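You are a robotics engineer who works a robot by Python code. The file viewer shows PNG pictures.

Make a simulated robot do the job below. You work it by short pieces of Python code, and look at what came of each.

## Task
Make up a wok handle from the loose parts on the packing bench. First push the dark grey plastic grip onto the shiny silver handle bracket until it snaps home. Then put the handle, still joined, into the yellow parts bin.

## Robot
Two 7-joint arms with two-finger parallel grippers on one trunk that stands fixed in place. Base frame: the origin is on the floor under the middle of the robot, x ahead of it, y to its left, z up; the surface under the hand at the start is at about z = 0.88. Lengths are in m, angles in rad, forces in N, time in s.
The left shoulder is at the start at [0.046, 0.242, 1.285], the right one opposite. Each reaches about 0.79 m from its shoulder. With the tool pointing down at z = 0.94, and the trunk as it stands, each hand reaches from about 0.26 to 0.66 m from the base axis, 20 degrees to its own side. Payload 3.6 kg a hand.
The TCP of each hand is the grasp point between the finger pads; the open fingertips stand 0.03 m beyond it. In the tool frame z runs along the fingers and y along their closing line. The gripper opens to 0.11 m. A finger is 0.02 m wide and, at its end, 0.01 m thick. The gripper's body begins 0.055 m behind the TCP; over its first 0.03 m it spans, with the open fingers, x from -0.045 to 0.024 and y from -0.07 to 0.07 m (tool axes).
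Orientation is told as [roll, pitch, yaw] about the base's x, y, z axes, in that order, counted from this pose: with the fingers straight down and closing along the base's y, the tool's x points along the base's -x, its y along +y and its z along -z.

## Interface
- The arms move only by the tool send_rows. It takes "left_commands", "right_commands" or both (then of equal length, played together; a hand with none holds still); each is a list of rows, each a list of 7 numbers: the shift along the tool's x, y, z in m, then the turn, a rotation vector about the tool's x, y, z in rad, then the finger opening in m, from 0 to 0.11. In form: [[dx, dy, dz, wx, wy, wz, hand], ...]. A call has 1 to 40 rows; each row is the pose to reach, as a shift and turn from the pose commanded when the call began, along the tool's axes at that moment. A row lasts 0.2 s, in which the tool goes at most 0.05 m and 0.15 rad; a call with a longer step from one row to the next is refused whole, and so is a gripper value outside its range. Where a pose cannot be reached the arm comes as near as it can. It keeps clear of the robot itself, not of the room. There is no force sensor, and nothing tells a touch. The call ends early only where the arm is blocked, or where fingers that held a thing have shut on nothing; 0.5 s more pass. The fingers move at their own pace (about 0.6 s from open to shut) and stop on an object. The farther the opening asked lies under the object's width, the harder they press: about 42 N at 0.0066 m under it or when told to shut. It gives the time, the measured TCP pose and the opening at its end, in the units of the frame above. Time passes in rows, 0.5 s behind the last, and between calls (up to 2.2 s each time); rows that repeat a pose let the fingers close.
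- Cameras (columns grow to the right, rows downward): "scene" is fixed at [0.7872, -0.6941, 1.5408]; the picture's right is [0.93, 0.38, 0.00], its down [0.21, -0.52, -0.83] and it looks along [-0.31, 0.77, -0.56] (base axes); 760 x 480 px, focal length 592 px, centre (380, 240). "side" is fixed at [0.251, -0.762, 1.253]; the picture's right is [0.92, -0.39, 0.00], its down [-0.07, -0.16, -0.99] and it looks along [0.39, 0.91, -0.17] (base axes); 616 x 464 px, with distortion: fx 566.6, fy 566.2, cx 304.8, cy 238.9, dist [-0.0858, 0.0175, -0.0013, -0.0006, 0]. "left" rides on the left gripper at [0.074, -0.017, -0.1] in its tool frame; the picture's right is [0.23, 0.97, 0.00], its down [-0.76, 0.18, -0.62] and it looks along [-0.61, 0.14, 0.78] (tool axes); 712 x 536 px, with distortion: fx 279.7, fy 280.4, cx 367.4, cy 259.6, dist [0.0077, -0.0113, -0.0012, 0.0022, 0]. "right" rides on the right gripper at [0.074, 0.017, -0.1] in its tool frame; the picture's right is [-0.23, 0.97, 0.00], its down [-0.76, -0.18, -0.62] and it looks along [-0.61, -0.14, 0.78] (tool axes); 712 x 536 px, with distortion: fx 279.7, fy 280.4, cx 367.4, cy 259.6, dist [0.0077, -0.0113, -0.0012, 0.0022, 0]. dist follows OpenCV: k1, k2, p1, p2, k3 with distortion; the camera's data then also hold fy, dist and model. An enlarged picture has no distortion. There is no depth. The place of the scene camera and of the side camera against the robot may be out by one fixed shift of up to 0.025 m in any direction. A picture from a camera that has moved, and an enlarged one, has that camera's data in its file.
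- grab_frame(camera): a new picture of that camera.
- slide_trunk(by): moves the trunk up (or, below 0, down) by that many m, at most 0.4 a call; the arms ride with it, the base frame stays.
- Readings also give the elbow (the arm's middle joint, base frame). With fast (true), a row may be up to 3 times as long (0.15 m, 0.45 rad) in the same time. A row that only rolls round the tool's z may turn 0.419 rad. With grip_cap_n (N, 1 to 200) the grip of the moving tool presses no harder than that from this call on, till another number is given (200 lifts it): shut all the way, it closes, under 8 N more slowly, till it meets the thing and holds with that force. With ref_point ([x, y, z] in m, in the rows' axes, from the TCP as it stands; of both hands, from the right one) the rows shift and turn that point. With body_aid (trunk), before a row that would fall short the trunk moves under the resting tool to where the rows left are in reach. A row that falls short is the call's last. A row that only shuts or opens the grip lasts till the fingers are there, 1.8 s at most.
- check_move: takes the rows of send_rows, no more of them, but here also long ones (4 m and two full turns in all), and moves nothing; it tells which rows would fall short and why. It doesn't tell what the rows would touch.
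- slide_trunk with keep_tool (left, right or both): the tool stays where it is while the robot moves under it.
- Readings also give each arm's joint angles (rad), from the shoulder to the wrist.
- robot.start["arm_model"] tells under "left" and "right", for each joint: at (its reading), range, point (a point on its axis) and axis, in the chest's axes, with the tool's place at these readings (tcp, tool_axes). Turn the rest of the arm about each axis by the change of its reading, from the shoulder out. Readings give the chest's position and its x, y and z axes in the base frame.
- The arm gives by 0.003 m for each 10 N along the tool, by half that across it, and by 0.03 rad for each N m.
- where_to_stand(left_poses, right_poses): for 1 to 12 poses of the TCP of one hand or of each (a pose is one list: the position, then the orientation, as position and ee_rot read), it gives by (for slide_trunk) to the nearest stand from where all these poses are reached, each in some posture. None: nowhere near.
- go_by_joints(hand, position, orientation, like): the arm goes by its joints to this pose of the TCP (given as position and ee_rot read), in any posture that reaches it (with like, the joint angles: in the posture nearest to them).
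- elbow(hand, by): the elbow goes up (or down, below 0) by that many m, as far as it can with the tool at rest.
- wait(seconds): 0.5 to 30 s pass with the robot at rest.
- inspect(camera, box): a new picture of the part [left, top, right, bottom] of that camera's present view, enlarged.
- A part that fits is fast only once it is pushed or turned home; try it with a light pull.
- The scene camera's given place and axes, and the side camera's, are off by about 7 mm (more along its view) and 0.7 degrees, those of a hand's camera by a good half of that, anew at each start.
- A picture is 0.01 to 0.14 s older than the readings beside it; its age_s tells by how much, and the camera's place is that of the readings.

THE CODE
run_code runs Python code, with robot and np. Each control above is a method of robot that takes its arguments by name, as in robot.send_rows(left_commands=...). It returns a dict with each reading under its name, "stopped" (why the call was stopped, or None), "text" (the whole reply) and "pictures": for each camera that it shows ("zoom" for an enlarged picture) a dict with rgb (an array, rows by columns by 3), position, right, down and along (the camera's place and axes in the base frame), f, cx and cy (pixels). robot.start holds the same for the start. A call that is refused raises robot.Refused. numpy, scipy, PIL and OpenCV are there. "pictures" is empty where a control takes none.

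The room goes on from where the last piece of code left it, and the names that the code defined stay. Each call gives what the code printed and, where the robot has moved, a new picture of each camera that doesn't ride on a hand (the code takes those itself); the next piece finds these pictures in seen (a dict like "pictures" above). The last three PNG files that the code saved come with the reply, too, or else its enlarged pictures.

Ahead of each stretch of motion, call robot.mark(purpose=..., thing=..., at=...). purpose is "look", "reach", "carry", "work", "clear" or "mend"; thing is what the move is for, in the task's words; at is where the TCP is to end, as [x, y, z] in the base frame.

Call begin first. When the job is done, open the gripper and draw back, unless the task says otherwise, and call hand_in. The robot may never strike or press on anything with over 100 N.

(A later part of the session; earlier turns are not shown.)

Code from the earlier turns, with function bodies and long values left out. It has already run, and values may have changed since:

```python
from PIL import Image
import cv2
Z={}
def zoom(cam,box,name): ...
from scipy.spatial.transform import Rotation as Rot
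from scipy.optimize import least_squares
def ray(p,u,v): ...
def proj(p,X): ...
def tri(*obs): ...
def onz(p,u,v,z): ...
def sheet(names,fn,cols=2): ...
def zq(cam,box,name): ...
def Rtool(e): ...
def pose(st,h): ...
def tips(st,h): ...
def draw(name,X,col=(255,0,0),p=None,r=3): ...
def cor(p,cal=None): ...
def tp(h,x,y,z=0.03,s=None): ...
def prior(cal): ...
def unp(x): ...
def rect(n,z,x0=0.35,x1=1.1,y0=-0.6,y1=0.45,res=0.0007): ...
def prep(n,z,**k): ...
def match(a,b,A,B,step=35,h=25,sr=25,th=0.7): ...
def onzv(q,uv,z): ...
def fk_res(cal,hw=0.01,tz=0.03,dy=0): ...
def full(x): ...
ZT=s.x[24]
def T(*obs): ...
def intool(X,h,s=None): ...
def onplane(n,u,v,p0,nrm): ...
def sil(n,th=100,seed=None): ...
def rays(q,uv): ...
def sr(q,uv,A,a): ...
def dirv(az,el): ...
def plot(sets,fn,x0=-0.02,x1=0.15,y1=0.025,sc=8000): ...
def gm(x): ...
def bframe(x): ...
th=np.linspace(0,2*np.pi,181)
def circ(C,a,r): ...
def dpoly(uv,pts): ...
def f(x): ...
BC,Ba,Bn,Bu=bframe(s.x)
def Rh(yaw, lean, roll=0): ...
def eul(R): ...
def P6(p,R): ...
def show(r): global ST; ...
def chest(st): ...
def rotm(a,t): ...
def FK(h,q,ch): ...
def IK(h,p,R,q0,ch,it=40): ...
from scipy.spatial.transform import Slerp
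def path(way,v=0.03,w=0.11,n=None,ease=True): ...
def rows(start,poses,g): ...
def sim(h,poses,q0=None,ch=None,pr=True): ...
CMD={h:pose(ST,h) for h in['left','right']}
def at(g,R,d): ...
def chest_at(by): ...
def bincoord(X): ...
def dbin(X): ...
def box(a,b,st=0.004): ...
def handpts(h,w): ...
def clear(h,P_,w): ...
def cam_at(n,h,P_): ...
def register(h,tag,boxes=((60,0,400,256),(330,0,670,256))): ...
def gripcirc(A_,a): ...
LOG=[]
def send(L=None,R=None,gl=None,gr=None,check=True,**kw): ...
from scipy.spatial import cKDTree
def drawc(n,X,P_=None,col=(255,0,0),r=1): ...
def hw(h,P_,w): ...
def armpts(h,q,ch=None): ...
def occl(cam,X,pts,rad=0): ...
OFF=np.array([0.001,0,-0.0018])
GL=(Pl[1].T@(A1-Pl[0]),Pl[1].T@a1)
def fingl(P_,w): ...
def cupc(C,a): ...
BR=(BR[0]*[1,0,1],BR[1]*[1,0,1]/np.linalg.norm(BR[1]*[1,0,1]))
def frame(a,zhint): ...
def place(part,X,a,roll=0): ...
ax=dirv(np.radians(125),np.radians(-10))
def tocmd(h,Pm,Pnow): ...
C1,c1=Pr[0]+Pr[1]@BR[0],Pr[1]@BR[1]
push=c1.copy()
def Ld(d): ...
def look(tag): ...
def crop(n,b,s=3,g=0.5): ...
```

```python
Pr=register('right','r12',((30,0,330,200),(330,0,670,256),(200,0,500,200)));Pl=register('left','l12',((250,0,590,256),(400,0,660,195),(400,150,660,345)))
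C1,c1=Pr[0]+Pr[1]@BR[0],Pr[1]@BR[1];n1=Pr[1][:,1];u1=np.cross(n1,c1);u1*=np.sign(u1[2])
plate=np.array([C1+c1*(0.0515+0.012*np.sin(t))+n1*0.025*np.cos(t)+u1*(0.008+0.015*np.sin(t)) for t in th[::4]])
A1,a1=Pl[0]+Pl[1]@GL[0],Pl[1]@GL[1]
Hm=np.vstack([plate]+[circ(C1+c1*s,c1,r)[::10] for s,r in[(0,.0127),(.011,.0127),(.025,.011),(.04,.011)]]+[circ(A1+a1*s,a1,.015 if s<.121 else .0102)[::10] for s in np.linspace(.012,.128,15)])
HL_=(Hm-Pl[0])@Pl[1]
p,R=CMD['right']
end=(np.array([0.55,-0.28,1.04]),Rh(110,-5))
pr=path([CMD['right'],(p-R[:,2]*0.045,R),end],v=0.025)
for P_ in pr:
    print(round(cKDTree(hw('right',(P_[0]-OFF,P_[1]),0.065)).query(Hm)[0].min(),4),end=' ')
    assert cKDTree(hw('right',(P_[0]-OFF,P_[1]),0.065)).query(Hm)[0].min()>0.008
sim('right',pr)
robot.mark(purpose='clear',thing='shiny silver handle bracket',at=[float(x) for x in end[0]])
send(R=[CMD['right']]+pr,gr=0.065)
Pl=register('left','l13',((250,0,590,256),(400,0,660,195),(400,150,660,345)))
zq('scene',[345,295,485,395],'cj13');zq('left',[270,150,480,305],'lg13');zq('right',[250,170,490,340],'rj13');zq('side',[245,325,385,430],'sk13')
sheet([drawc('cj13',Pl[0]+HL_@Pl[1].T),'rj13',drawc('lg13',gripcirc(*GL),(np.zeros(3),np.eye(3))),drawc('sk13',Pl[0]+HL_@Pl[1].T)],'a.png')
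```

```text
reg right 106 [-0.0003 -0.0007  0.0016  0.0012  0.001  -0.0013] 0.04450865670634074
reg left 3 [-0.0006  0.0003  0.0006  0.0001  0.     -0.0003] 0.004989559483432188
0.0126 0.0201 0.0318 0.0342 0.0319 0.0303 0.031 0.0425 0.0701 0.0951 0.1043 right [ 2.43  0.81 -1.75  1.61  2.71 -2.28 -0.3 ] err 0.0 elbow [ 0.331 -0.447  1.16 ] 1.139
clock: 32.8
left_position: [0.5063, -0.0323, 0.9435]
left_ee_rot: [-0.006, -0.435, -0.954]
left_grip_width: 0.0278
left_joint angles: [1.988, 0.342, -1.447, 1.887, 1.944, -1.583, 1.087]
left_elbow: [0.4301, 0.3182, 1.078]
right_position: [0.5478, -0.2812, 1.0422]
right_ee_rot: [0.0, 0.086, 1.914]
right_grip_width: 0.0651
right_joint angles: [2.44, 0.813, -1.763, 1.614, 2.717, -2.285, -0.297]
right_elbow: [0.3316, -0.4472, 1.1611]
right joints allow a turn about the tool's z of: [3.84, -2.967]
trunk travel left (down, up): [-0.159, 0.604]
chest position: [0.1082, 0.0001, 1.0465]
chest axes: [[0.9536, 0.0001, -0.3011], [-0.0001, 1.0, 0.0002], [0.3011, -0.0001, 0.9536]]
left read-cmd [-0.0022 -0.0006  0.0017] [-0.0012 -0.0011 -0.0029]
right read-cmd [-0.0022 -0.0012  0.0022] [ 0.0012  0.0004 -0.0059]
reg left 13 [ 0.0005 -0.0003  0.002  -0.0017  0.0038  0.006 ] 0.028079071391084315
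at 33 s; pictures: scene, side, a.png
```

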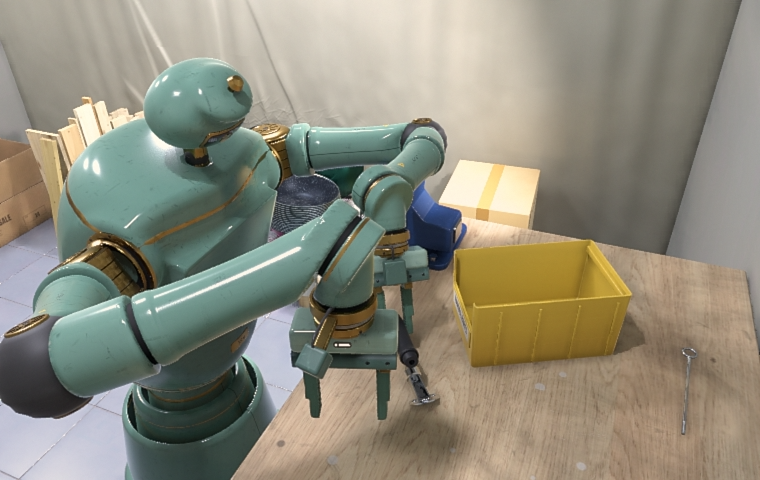

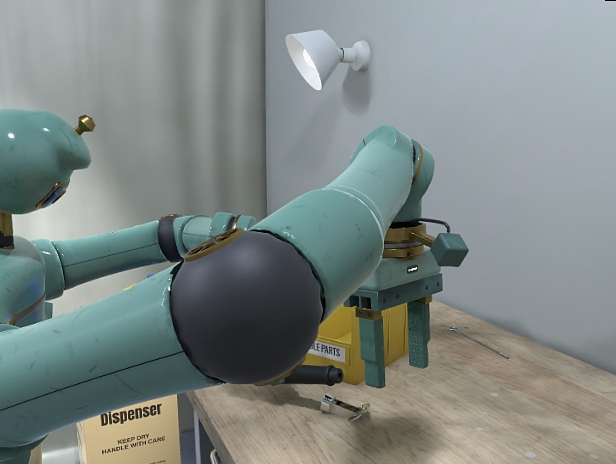

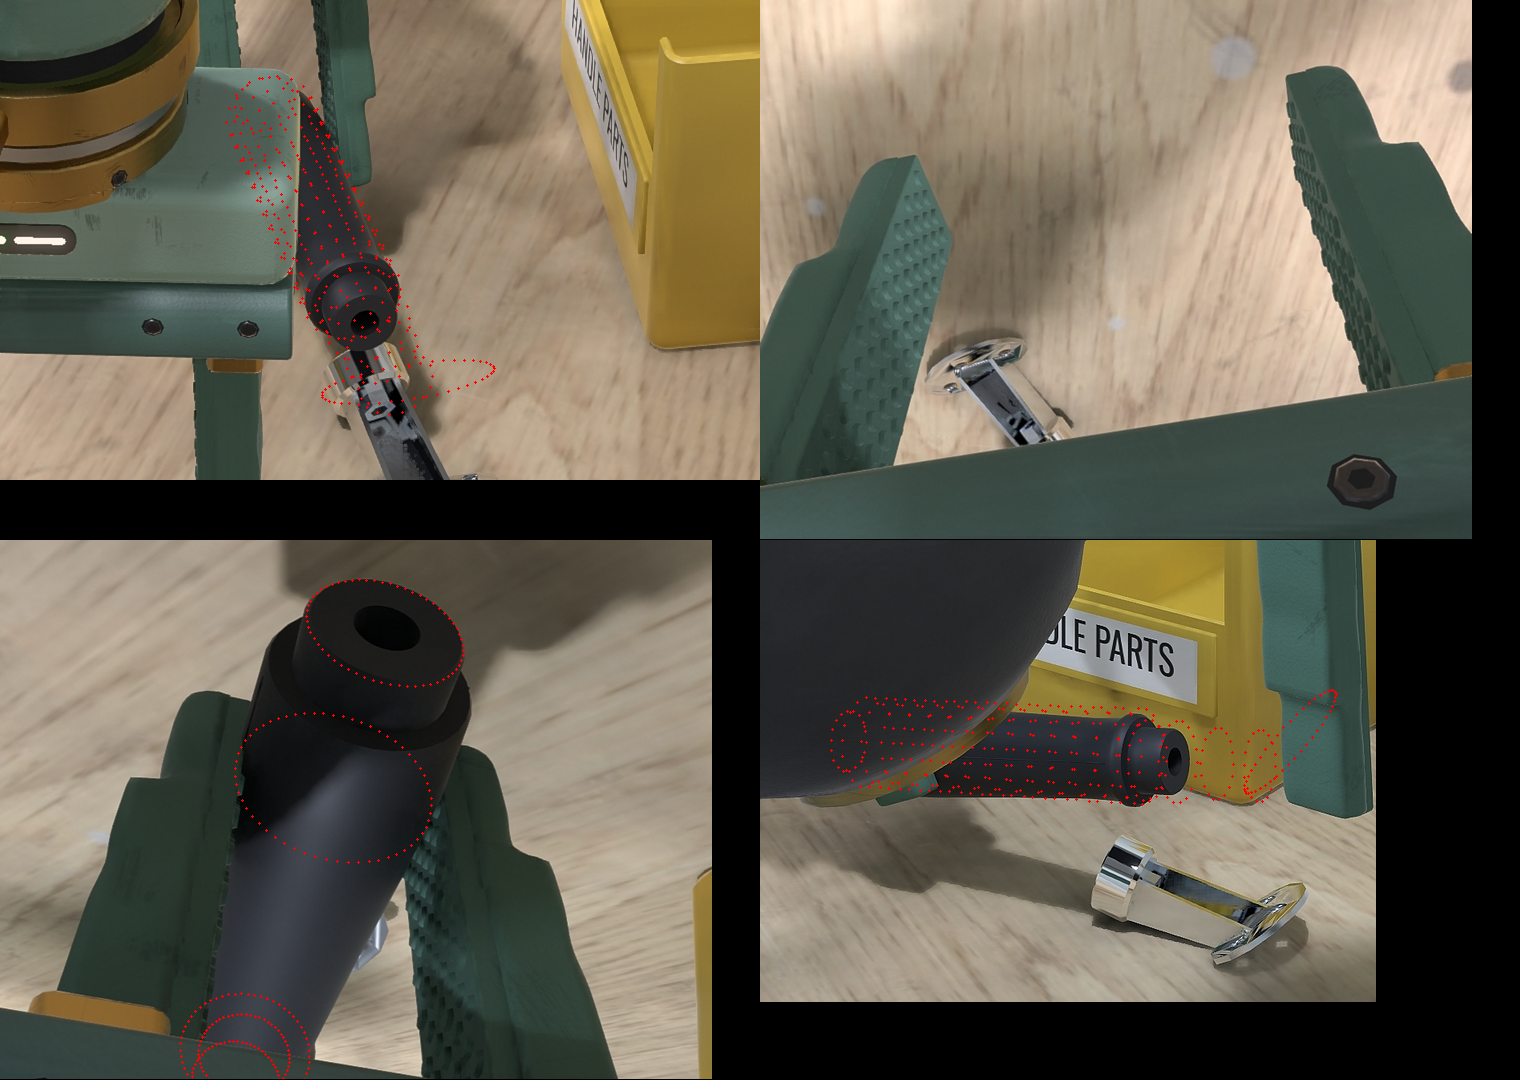

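```python
Pr=register('right','r13',((30,0,330,200),(330,0,670,256),(200,0,500,200)))
zq('side',[312,382,380,433],'sb13');zq('scene',[385,360,460,410],'cb13');zq('right',[290,265,370,325],'rb13');zq('side',[296,350,366,402],'sj13')
sheet(['sb13','cb13','rb13','sj13'],'a.png')
```

```text
reg right 117 [-0.0006  0.0008  0.0003  0.001   0.0006 -0.0016] 0.048156600841148256
at 33 s; pictures: a.png
```

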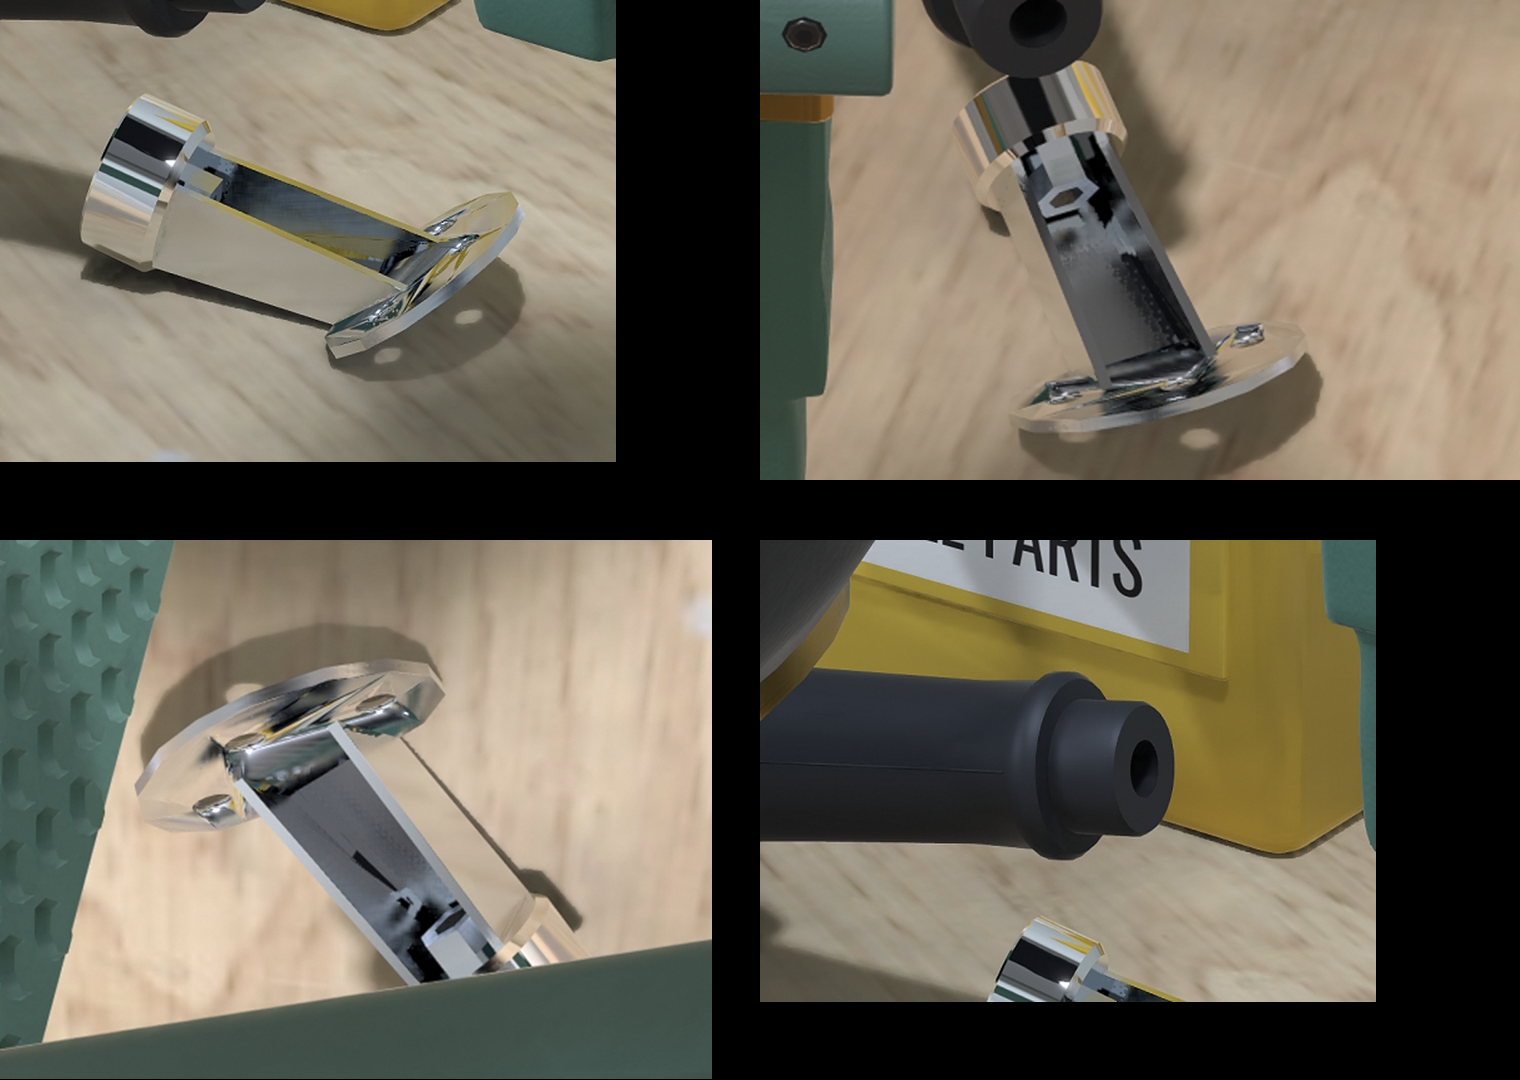

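```python
cams={'sb13':cor('sb13'),'cb13':cor('cb13'),'rb13':cam_at('rb13','right',Pr)}
rim={'sb13':[(143,94),(120,122),(99,163),(85,205),(82,238)],'cb13':[(194,128),(210,100),(240,77),(305,61),(332,67)]}
e1={'sb13':[(180,186),(403,291)],'cb13':[(251,165),(339,386)],'rb13':[(341,182),(503,403)]}
e2={'sb13':[(205,149),(440,240)],'cb13':[(348,135),(456,352)],'rb13':[(233,246),(410,445)]}
fix=[0.0127,0.0085,0.0072,0.0496,-0.0047,0.1838,0.0298]
def f(y):
    x=np.concatenate([y,fix]);C,a,n,u=bframe(x);o=[]
    for k in rim:o+=list(dpoly(proj(cams[k],circ(C,a,x[6])),rim[k]))
    for E,sg,h,sl in[(e1,-1,x[8],x[9]),(e2,1,x[8],x[9])]:
        L=np.array([C+a*s+n*sg*(x[7]+x[12]*(s-0.035))+u*(h+sl*(s-0.035)) for s in(0,0.08)])
        for k in E:o+=list(dpoly(proj(cams[k],L),E[k]))
    return np.array(o)
c0=tri((cams['sb13'],112,168),(cams['cb13'],264,99))[0]
s=least_squares(f,[*c0,-0.9,-0.297,0],x_scale=[.001]*3+[.02]*3);print(s.x,np.degrees(s.x[3:]),s.fun.round(1));BC2,Ba2,Bn2,Bu2=bframe(s.x);az2=np.degrees(s.x[3])
print('was',C1,c1)
for c,s_ in LOG[-6:]:
    print(s_['clock'],[round(float((FK(h,s_[h+'_joint angles'],chest(ST))[0]-c[h][0])@push),4) for h in['left','right']],[round(float((pose(s_,h)[0]-c[h][0])@push),4) for h in['left','right']])
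# grip in the left pads, sub-pixel
def shift(a,b,bx):
    A_=Z[a]['rgb'][bx[1]:bx[3],bx[0]:bx[2]].mean(2).astype(np.float32);B_=Z[b]['rgb'][bx[1]:bx[3],bx[0]:bx[2]].mean(2).astype(np.float32)
    W=np.eye(2,3,dtype=np.float32);return cv2.findTransformECC(A_,B_,W,cv2.MOTION_TRANSLATION)[1][:,2]
for t in['10','11','12','13']:print(t,shift('lg9','lg'+t,(340,55,440,125)),shift('rj9','rj'+t,(255,95,360,170)) if t!='13' else '')
```

```text
[ 0.5543 -0.0895  0.8959 -0.8289 -0.2699  0.0209] [-47.4939 -15.4625   1.1973] [0.1 0.3 0.8 0.1 1.6 1.6 0.7 2.6 1.1 2.7 5.4 0.6 1.  2.3 4.3 1.5 3.9 1.4 3.3 3.9 4.2 0.9]
was [ 0.5591 -0.1079  0.9403] [ 0.5662 -0.8065  0.1703]
24.4 [-0.0007, -0.0013] [-0.0001, -0.0]
26.1 [-0.0006, -0.0014] [-0.0005, -0.0001]
27.5 [-0.0025, 0.0019] [-0.0015, 0.0034]
28.3 [-0.0038, 0.0058] [-0.0027, 0.0055]
29.6 [-0.0001, -0.0032] [0.0015, -0.0033]
32.8 [-0.0008, -0.0003] [-0.0004, 0.0001]
10 [-0.0218  0.024 ] [1.3384 2.0436]
11 [-0.0644 -0.0016] [1.3565 3.102 ]
12 [ 0.0114 -0.0463] [0.4636 1.013 ]
13 [-0.0441  0.0016]
at 33 s; pictures: none, as the robot has not moved
```

```python
zq('scene',[615,340,760,440],'eb');zq('side',[440,310,520,370],'eb2');zq('scene',[650,335,730,385],'eb3');zq('scene',[645,395,725,445],'eb4')
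sheet(['eb','eb2','eb3','eb4'],'a.png')
Image.fromarray(np.vstack([np.hstack([crop('sj13',(220,120,440,340)),crop('lg13',(250,25,470,245))]),np.hstack([cv2.resize(crop('lb5',(155,70,415,330),g=1),(660,660)),cv2.resize(crop('lb4',(140,85,400,345),g=1),(660,660))])])).save('b.png')
r=robot.grab_frame(camera='right');Image.fromarray(r['pictures']['right']['rgb']).save('c.png')
```

```text
at 33 s; pictures: a.png, b.png, c.png
```

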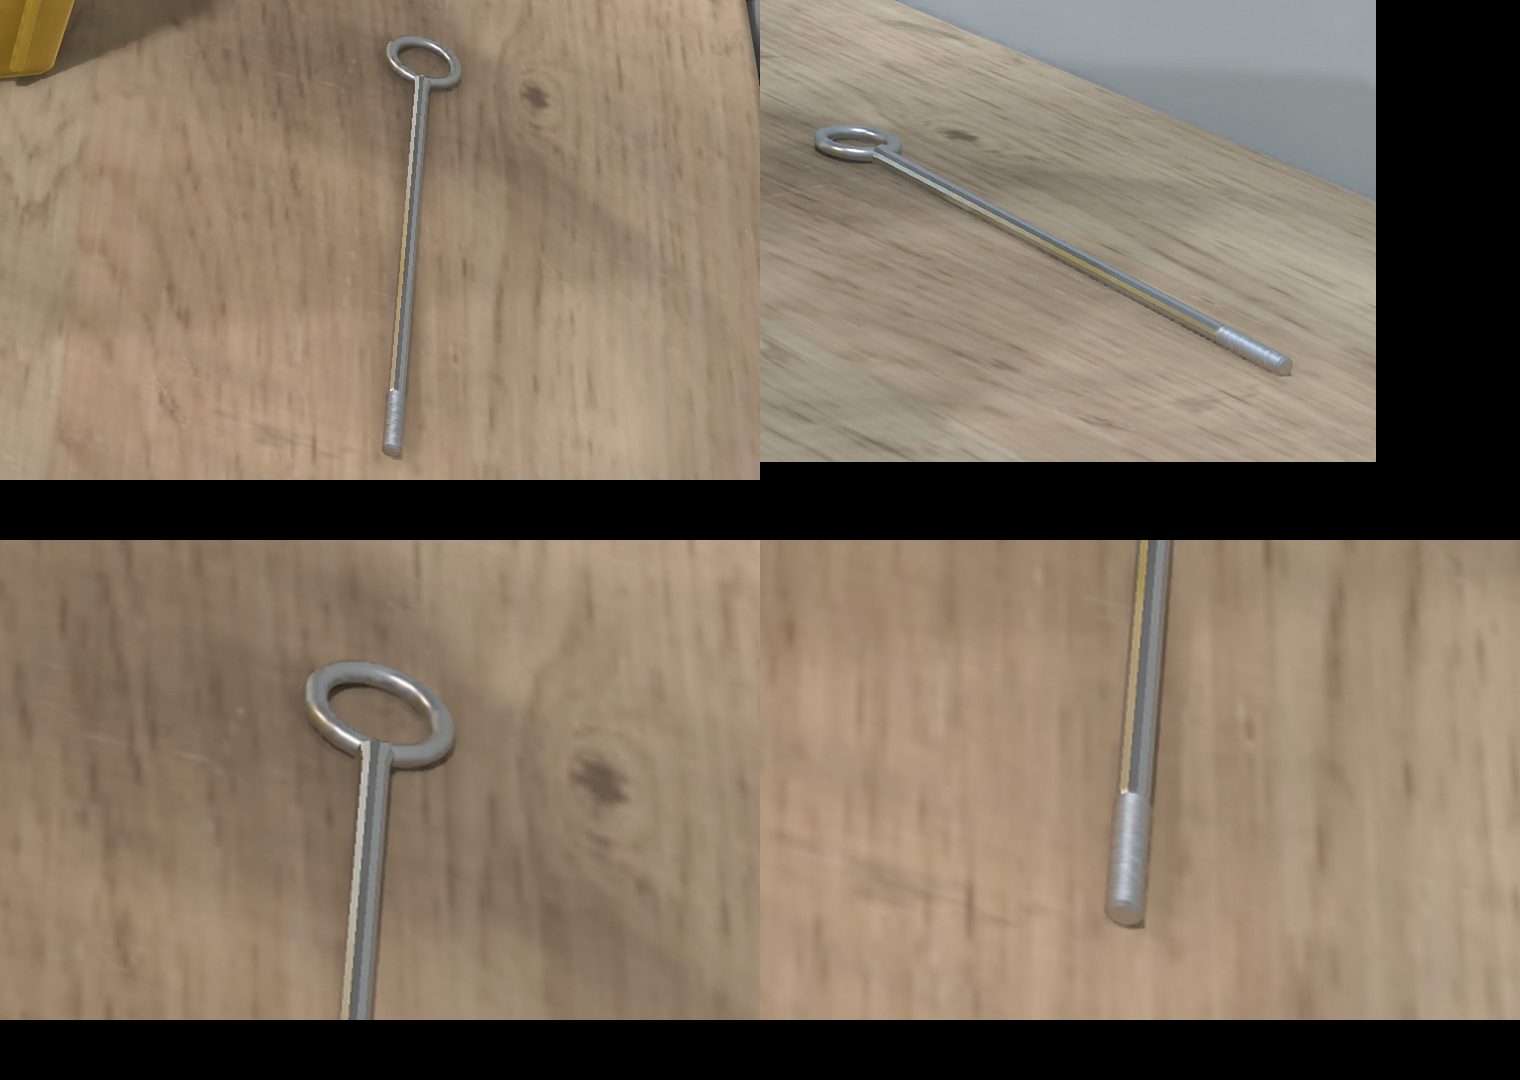

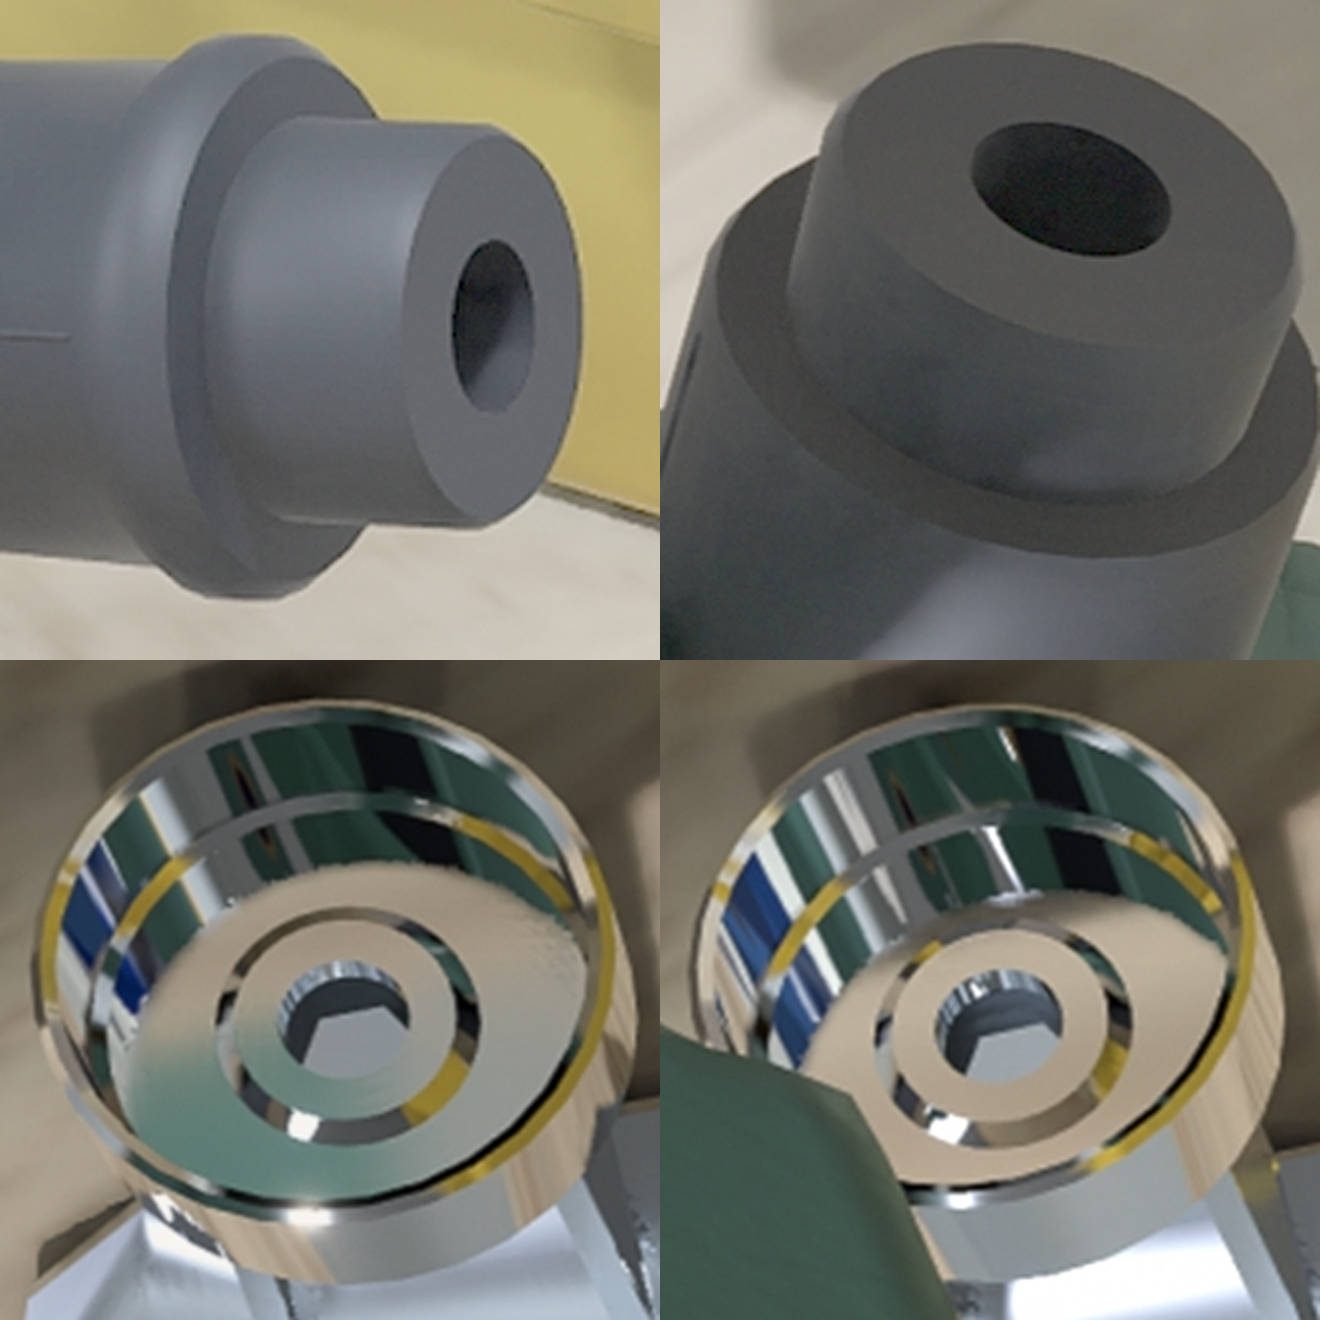

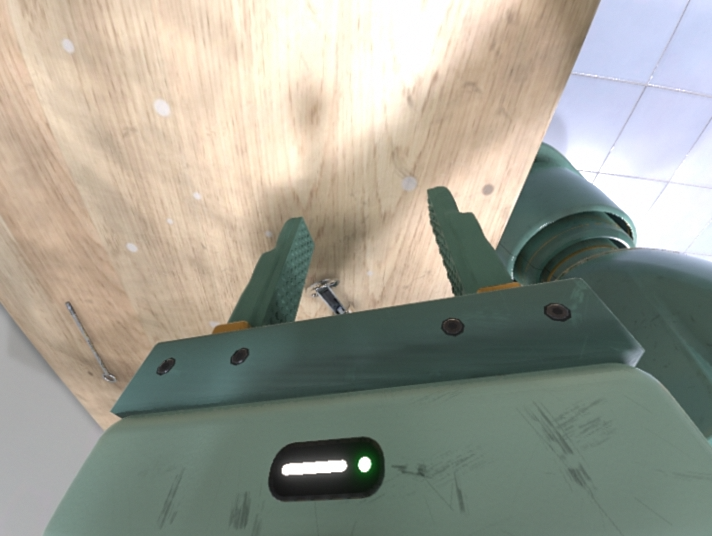

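```python
b1=T(('eb3',374,218),('eb2',129,156))[0];b2=T(('eb4',364,372),('eb2',524,366))[0];b3=T(('eb4',374,259),('eb2',462,334))[0]
print('bolt',np.linalg.norm(b1-b2),'thread',np.linalg.norm(b2-b3),'dia',36/Z['eb4']['f']*((b2-cor('eb4')['position'])@cor('eb4')['along']))
def fitring(q,A_,a,pts,s0,r0):
    s=least_squares(lambda x:dpoly(proj(q,circ(A_+a*x[0],a,x[1])),pts),[s0,r0],x_scale=.001);return (s.x*1000).round(2),s.fun.round(1)
def uc(pts,o,org,sc=3): return [((u-o[0]+.5)/sc+org[0]-.5,(v-o[1]+.5)/sc+org[1]-.5) for u,v in pts]
def fitrings(q,A_,a,R_):
    n=np.cross(a,A_-q['position']);n/=np.linalg.norm(n)
    f=lambda x:np.concatenate([dpoly(proj(q,circ(A_+n*x[0]+a*x[1+2*i],a,x[2+2*i])),r[2]) for i,r in enumerate(R_)])
    s=least_squares(f,[0]+[v for r in R_ for v in r[:2]],x_scale=.001);print((s.x*1000).round(2),abs(s.fun).max().round(1))
A1,a1=Pl[0]+Pl[1]@GL[0],Pl[1]@GL[1]
U=lambda p:uc(p,(0,0),(220,120))
print('front: face, hole, base, shoulder');fitrings(cor('sj13'),A1,a1,[(0,.0095,U([(403,325),(582,325),(495,136),(490,516),(430,192),(430,460)])),(0,.004,U([(452,325),(536,325),(493,239),(493,413)])),(.011,.0103,U([(206,320),(235,180),(230,450),(300,117)])),(.012,.0133,U([(167,320),(200,142),(290,57),(195,485),(360,90)]))])
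U=lambda p:uc(p,(660,0),(250,25))
print('tail');fitrings(cam_at('lg13','left',Pl),A1,a1,[(.128,.0095,U([(1010,42),(844,150),(1130,346),(1297,240),(950,292),(1200,105)])),(.128,.004,U([(972,175),(1171,205),(1045,122),(1100,256)])),(.12,.0103,U([(789,300),(900,440),(1090,503),(1220,465)])),(.12,.0135,U([(718,260),(780,400),(920,510),(1110,557),(1270,500),(1318,400)]))])
Plb=Z['lb5']['P'];U=lambda p:uc(p,(0,660),(155,70),660/260)
print('cup: rim out, rim in, floor, boss top, hole');fitrings(cam_at('lb5','left',Plb),BC,Ba,[(0,.0127,U([(325,698),(31,970),(618,930),(320,1224),(110,785),(535,775)])),(0,.0118,U([(325,720),(55,965),(594,930),(320,1202)])),(.0105,.011,U([(350,811),(101,1010),(190,870),(520,866)])),(.01,.005,U([(345,919),(234,1025),(456,1015),(340,1117)])),(.01,.003,U([(345,960),(277,1022),(411,1015),(345,1080)]))])
```

```text
bolt 0.15727803250732217 thread 0.022235961766929907 dia 0.0051417404283868725
front: face, hole, base, shoulder
[ 1.07 -0.81  9.62 -0.83  4.44 10.64 10.17 11.26 13.24] 1.0
tail
[ -0.07 128.49   9.79 128.48   4.32 121.1   10.76 120.93  13.56] 2.4
cup: rim out, rim in, floor, boss top, hole
[-0.07 -0.77 12.71 -0.62 11.67 12.15 11.36  9.1   4.93  9.41  2.98] 2.7
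at 33 s; pictures: none, as the robot has not moved
```

```python
Rb=Rh(180+az2,18,0);Pbm=at(BC2+Ba2*0.0255,Rb,0.026)
low=hw('right',Pbm,0.03)[:,2].min()-ZT;Pbm=(Pbm[0]+[0,0,0.0012-low],Rb);print(low,Pbm[0])
wayR=[Pr,(Pbm[0]-Rb[:,2]*0.035+[0.002,-0.005,0],Rb),(Pbm[0]-Rb[:,2]*0.015,Rb),Pbm]
pr=path(wayR,v=0.018,w=0.1);n=len(pr);g=np.interp(np.arange(n),[0,6],[0.065,0.036])
pl=path([CMD['left'],Ld(-0.0184)],n=5)+[Ld(-0.0184)]*(n-5)
brk=np.vstack([circ(BC2,Ba2,.0127),circ(BC2+Ba2*.012,Ba2,.0127)]+[BC2+Ba2*s+Bn2*k+Bu2*u for s,k,u in[(.05,-.023,.007),(.05,.023,.007),(.06,0,.019),(.058,.016,.016),(.058,-.016,.016),(.046,.02,-.002),(.046,-.02,-.002)]])
for a,P_,w in zip(pl,pr,g):
    X=hw('right',P_,w);kd=cKDTree(X);gp=a[0]+(GL[0]+np.linspace(0,.128,40)[:,None]*GL[1])@a[1].T
    v=(dbin(X),kd.query(gp)[0].min()-.012,kd.query(hw('left',a,.028))[0].min(),kd.query(brk)[0].min());print(P_[0],np.round(v,4))
    assert v[0]>.01 and v[1]>.008 and v[2]>.02 and v[3]>.004
sim('right',pr);sim('left',pl)
pr=[tocmd('right',a,Pr) for a in pr]
robot.mark(purpose='mend',thing='shiny silver handle bracket',at=[float(x) for x in pr[-1][0]])
send(L=pl,R=pr,gl=0.0,gr=g)
Pr=register('right','r14',((30,0,330,200),(330,0,670,256),(200,0,500,200)));print(Pr[0]-Pbm[0])
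zq('side',[312,382,380,433],'sb14');zq('right',[280,140,460,275],'rb14');sheet(['sb14','rb14'],'a.png')
```

```text
0.0011173235428659778 [ 0.5763 -0.1135  0.9139]
[ 0.5491 -0.2767  1.0419] [0.2138 0.1493 0.195  0.1595]
[ 0.5544 -0.266   1.0396] [0.2026 0.1446 0.1936 0.1504]
[ 0.5621 -0.249   1.035 ] [0.1847 0.1337 0.1879 0.1357]
[ 0.5695 -0.2299  1.0282] [0.1643 0.1207 0.1807 0.1193]
[ 0.5751 -0.2122  1.0201] [0.1449 0.1058 0.1711 0.1042]
[ 0.5793 -0.1958  1.0109] [0.1264 0.0887 0.1589 0.0893]
[ 0.5822 -0.1806  1.0007] [0.1087 0.0723 0.1474 0.0753]
[ 0.584  -0.1666  0.9898] [0.0918 0.0568 0.1367 0.0623]
[ 0.5851 -0.1538  0.9781] [0.076  0.0431 0.1261 0.0489]
[ 0.5855 -0.1421  0.966 ] [0.0615 0.0325 0.1162 0.036 ]
[ 0.5856 -0.1314  0.9535] [0.0491 0.026  0.1078 0.0262]
[ 0.5838 -0.1218  0.9398] [0.0401 0.0203 0.0992 0.0186]
[ 0.5789 -0.1162  0.9257] [0.0368 0.0151 0.0927 0.008 ]
[ 0.5769 -0.114   0.9169] [0.0359 0.015  0.0917 0.0062]
[ 0.5763 -0.1135  0.9139] [0.0358 0.0153 0.0917 0.0063]
right [ 1.95  0.49 -1.52  1.38  2.58 -1.98 -0.74] err 0.0 elbow [ 0.415 -0.363  1.065] 1.065
left [ 1.98  0.42 -1.45  1.98  1.94 -1.58  1.11] err 0.0001 elbow [0.422 0.341 1.075] 1.075
clock: 36.1
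left_position: [0.4925, -0.0106, 0.9385]
left_ee_rot: [-0.006, -0.435, -0.954]
left_grip_width: 0.0278
left_joint angles: [1.984, 0.415, -1.452, 1.988, 1.939, -1.576, 1.115]
left_elbow: [0.4221, 0.3425, 1.0784]
right_position: [0.5774, -0.112, 0.912]
right_ee_rot: [-0.001, -0.31, 2.316]
right_grip_width: 0.0361
right_joint angles: [1.944, 0.487, -1.506, 1.386, 2.573, -1.988, -0.733]
right_elbow: [0.4202, -0.3627, 1.0624]
left joints allow a turn about the tool's z of: [4.363, -2.967]
right joints allow a turn about the tool's z of: [4.189, -2.967]
trunk travel left (down, up): [-0.159, 0.604]
chest position: [0.1083, 0.0001, 1.0465]
chest axes: [[0.9536, 0.0, -0.3012], [0.0, 1.0, 0.0001], [0.3012, -0.0001, 0.9536]]
left read-cmd [-0.0012 -0.0001  0.0012] [-0.0012 -0.0011 -0.0029]
right read-cmd [-0.0017  0.0011  0.0006] [-0.0027  0.0004 -0.0037]
reg right 27 [-0.0008 -0.0004  0.0018 -0.0026  0.0016  0.0004] 0.03882471853444702
[ 0.0002  0.0011 -0.0001]
at 36 s; pictures: scene, side, a.png
```

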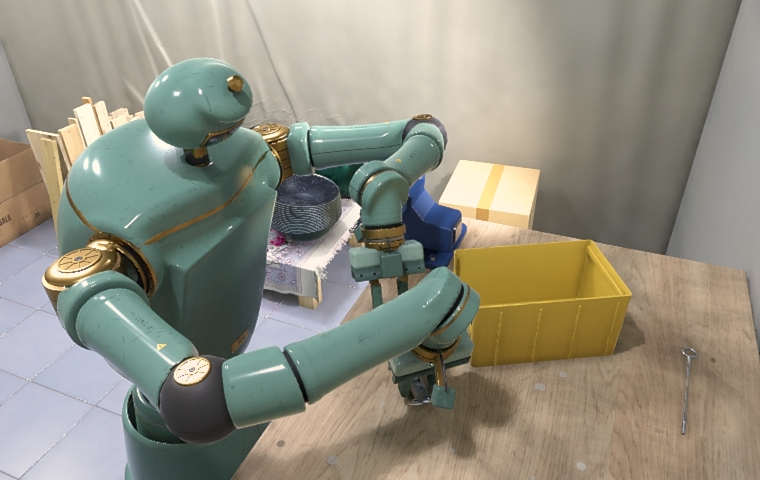

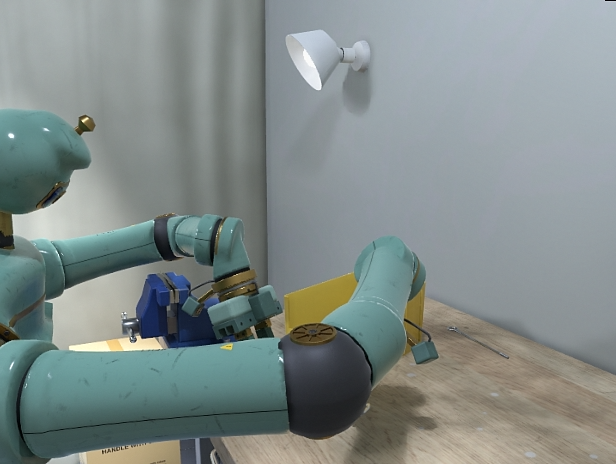

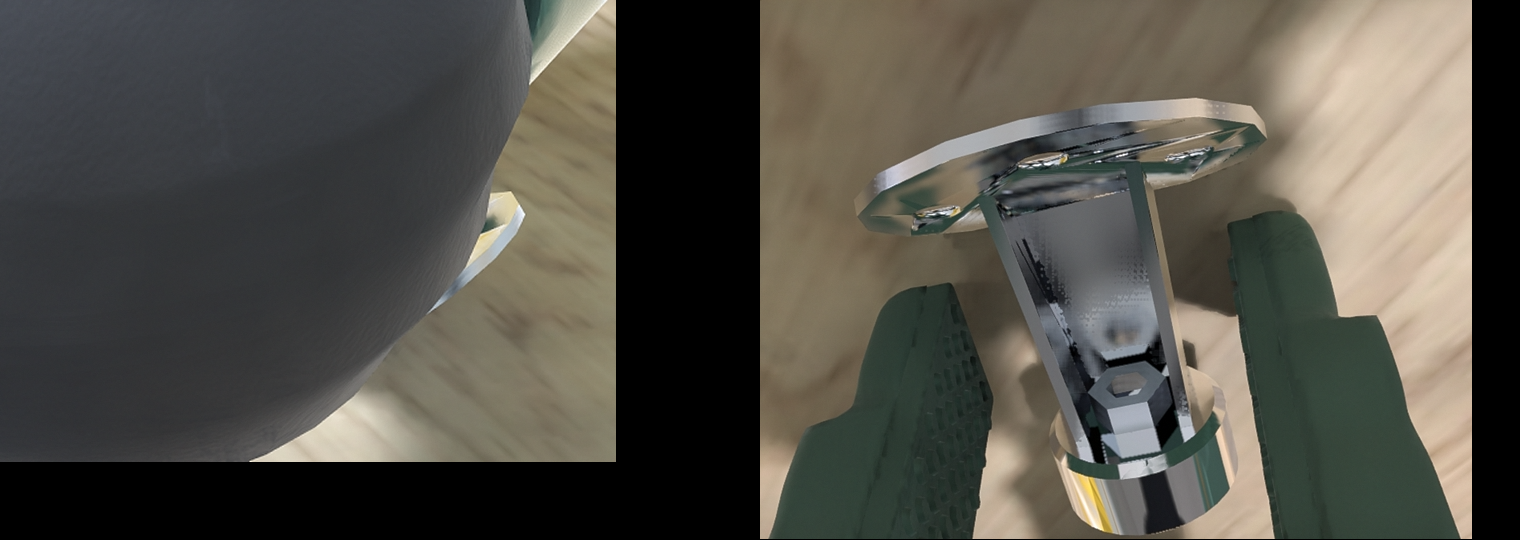

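```python
Pl=register('left','l14',((250,0,590,256),(400,0,660,195),(400,150,660,345)))
BR1=BR
b=Pr[1].T@dirv(np.radians(az2),np.radians(-16.3));print(Pr[1].T@(BC2-Pr[0]),b)
BR=(Pr[1].T@(BC2-Pr[0])*[1,0,1],b*[1,0,1]/np.linalg.norm(b*[1,0,1]))
A1,a1=Pl[0]+Pl[1]@GL[0],Pl[1]@GL[1];print(A1,a1,ax)
PRr=place(BR,A1-ax*0.0085,-ax,-4)
mid=((Pr[0]+PRr[0])/2+Ba2*0.002,Slerp([0,1],Rot.from_matrix([Pr[1],PRr[1]]))(0.35).as_matrix())
pr=path([Pr,mid,PRr],n=8)
bl=(brk-Pr[0])@Pr[1];gp=np.vstack([circ(A1+a1*s,a1,r) for s,r in[(-.001,.0102),(.005,.0102),(.012,.0143)]])
for P_ in pr:
    X=P_[0]+bl@P_[1].T;v=(X[:,2].min()-ZT,cKDTree(X).query(gp)[0].min());print(np.round(v,4));assert v[1]>0.004
sim('right',pr)
pr=[tocmd('right',a,Pr) for a in pr]
robot.mark(purpose='mend',thing='shiny silver handle bracket',at=[float(x) for x in pr[-1][0]])
send(R=[CMD['right']]+pr,gr=0.0)
Pr=register('right','r15',((30,0,330,200),(330,0,670,256),(200,0,500,200)))
C1,c1=Pr[0]+Pr[1]@BR[0],Pr[1]@BR[1]
zq('side',[290,350,360,402],'sj15');zq('right',[310,210,450,315],'rj15');zq('scene',[372,328,452,383],'cj15');zq('side',[245,325,385,430],'sk15')
X=np.vstack([gripcirc(A1,a1),cupc(C1,c1)])
sheet([drawc('sj15',X),drawc('rj15',X,Pr),drawc('cj15',X),drawc('sk15',X)],'a.png')
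print(Pr[1].T@(A1-C1),Pr[1].T@a1,BR[1])
```

```text
reg left 15 [ 0.0004 -0.0021  0.0003  0.0014 -0.0102  0.0033] 0.025087190403255688
[-0.025   0.0008  0.0268] [ 0.9997  0.0027 -0.0247]
[ 0.5501 -0.0958  0.9377] [-0.5612  0.8086 -0.1768] [-0.5649  0.8067 -0.1736]
[0.0037 0.0148]
[0.014  0.0065]
[0.0235 0.0011]
Traceback (most recent call last):
  File "code46", line 12, in <module>
    X=P_[0]+bl@P_[1].T;v=(X[:,2].min()-ZT,cKDTree(X).query(gp)[0].min());print(np.round(v,4));assert v[1]>0.004
                                                                                                     ^^^^^^^^^^
AssertionError
at 36 s; pictures: 366_zoom.png, 367_zoom.png, 368_zoom.png
```

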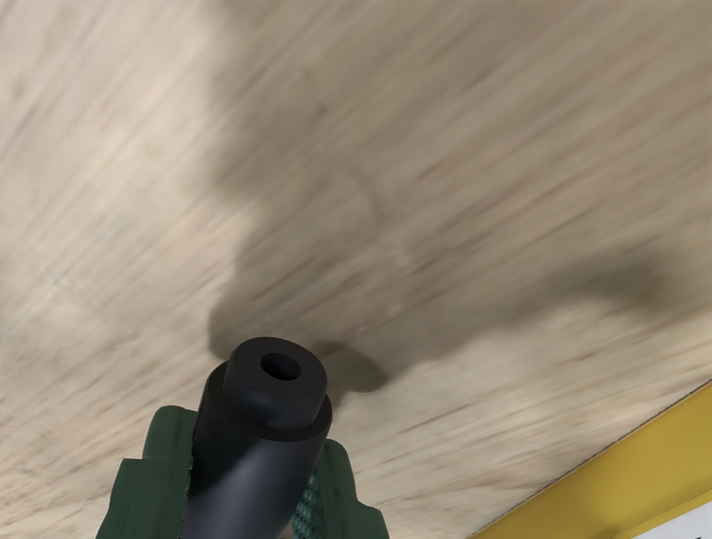

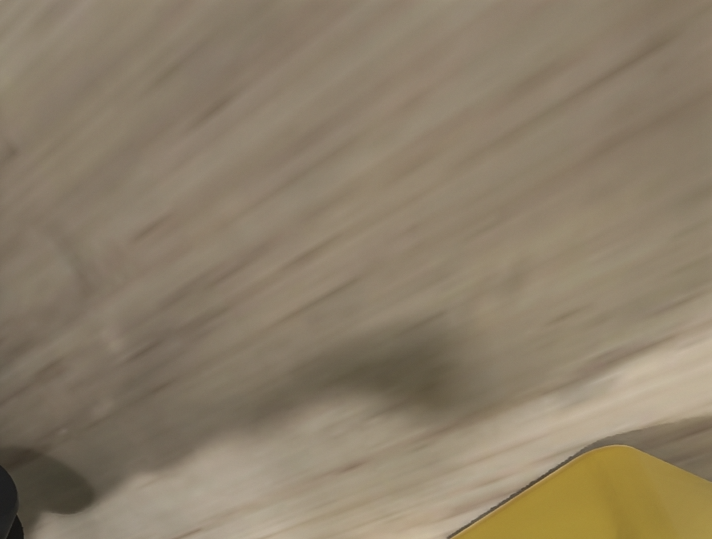

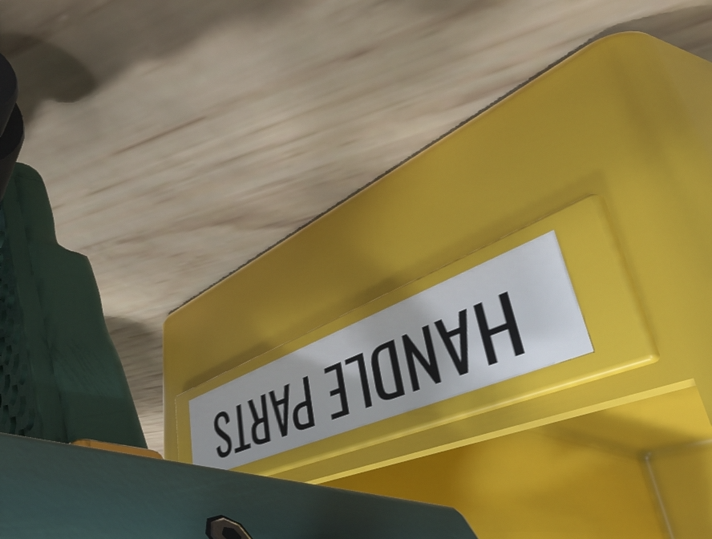

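```python
Cend=A1-ax*0.0095;PRr=place(BR,Cend,-ax,-4)
Cs=Pr[0]+Pr[1]@BR[0];Cm=np.array([*(Cs[:2]*0.2+Cend[:2]*0.8),Cs[2]+0.016])
cp=path([(Cs,Pr[1]),(Cm,Slerp([0,1],Rot.from_matrix([Pr[1],PRr[1]]))(0.35).as_matrix()),(Cend,PRr[1])],n=8,v=0.008)
pr=[(c-R@BR[0],R) for c,R in cp]
for P_ in pr:
    X=P_[0]+bl@P_[1].T;v=(X[:,2].min()-ZT,cKDTree(X).query(gp)[0].min());print(np.round(v,4));assert v[1]>0.004
sim('right',pr)
pr=[tocmd('right',a,Pr) for a in pr]
robot.mark(purpose='mend',thing='shiny silver handle bracket',at=[float(x) for x in pr[-1][0]])
send(R=[CMD['right']]+pr,gr=0.0)
Pr=register('right','r15',((30,0,330,200),(330,0,670,256),(200,0,500,200)))
C1,c1=Pr[0]+Pr[1]@BR[0],Pr[1]@BR[1]
zq('side',[290,350,360,402],'sj15');zq('right',[310,210,450,315],'rj15');zq('scene',[372,328,452,383],'cj15');zq('side',[245,325,385,430],'sk15')
X=np.vstack([gripcirc(A1,a1),cupc(C1,c1)])
sheet([drawc('sj15',X),drawc('rj15',X,Pr),drawc('cj15',X),drawc('sk15',X)],'a.png')
print(Pr[1].T@(A1-C1),Pr[1].T@a1,BR[1])
```

```text
[0.0017 0.0167]
[0.0073 0.0132]
[0.014  0.0083]
[0.0214 0.0055]
[0.0292 0.0058]
[0.0367 0.0068]
[0.0438 0.0081]
[0.0464 0.0086]
right [ 2.24  0.39 -1.71  1.51  2.54 -2.13 -0.35] err 0.0001 elbow [ 0.409 -0.333  1.142] 1.066
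clock: 38.6
left_position: [0.4925, -0.0107, 0.9384]
left_ee_rot: [-0.006, -0.435, -0.954]
left_grip_width: 0.0278
left_joint angles: [1.984, 0.414, -1.452, 1.988, 1.939, -1.576, 1.115]
left_elbow: [0.4221, 0.3425, 1.0784]
right_position: [0.5696, -0.12, 0.9679]
right_ee_rot: [0.066, 0.145, 2.186]
right_grip_width: 0.0172
right_joint angles: [2.229, 0.394, -1.707, 1.518, 2.531, -2.128, -0.349]
right_elbow: [0.4085, -0.3351, 1.1383]
right joints allow a turn about the tool's z of: [3.84, -3.142]
trunk travel left (down, up): [-0.159, 0.604]
chest position: [0.1083, 0.0001, 1.0465]
chest axes: [[0.9536, 0.0, -0.3012], [0.0, 1.0, 0.0001], [0.3012, -0.0001, 0.9536]]
left read-cmd [-0.0012 -0.0002  0.0011] [-0.0012 -0.0011 -0.0029]
right read-cmd [-0.0018  0.0001  0.0008] [0.0019 0.0008 0.0015]
reg right 98 [-0.0011  0.0005  0.0008  0.0018  0.0016 -0.0025] 0.04844026034291071
[-0.0091 -0.0003 -0.0004] [-0.9994 -0.0083  0.0346] [ 0.9997  0.     -0.0247]
at 39 s; pictures: scene, side, a.png
```

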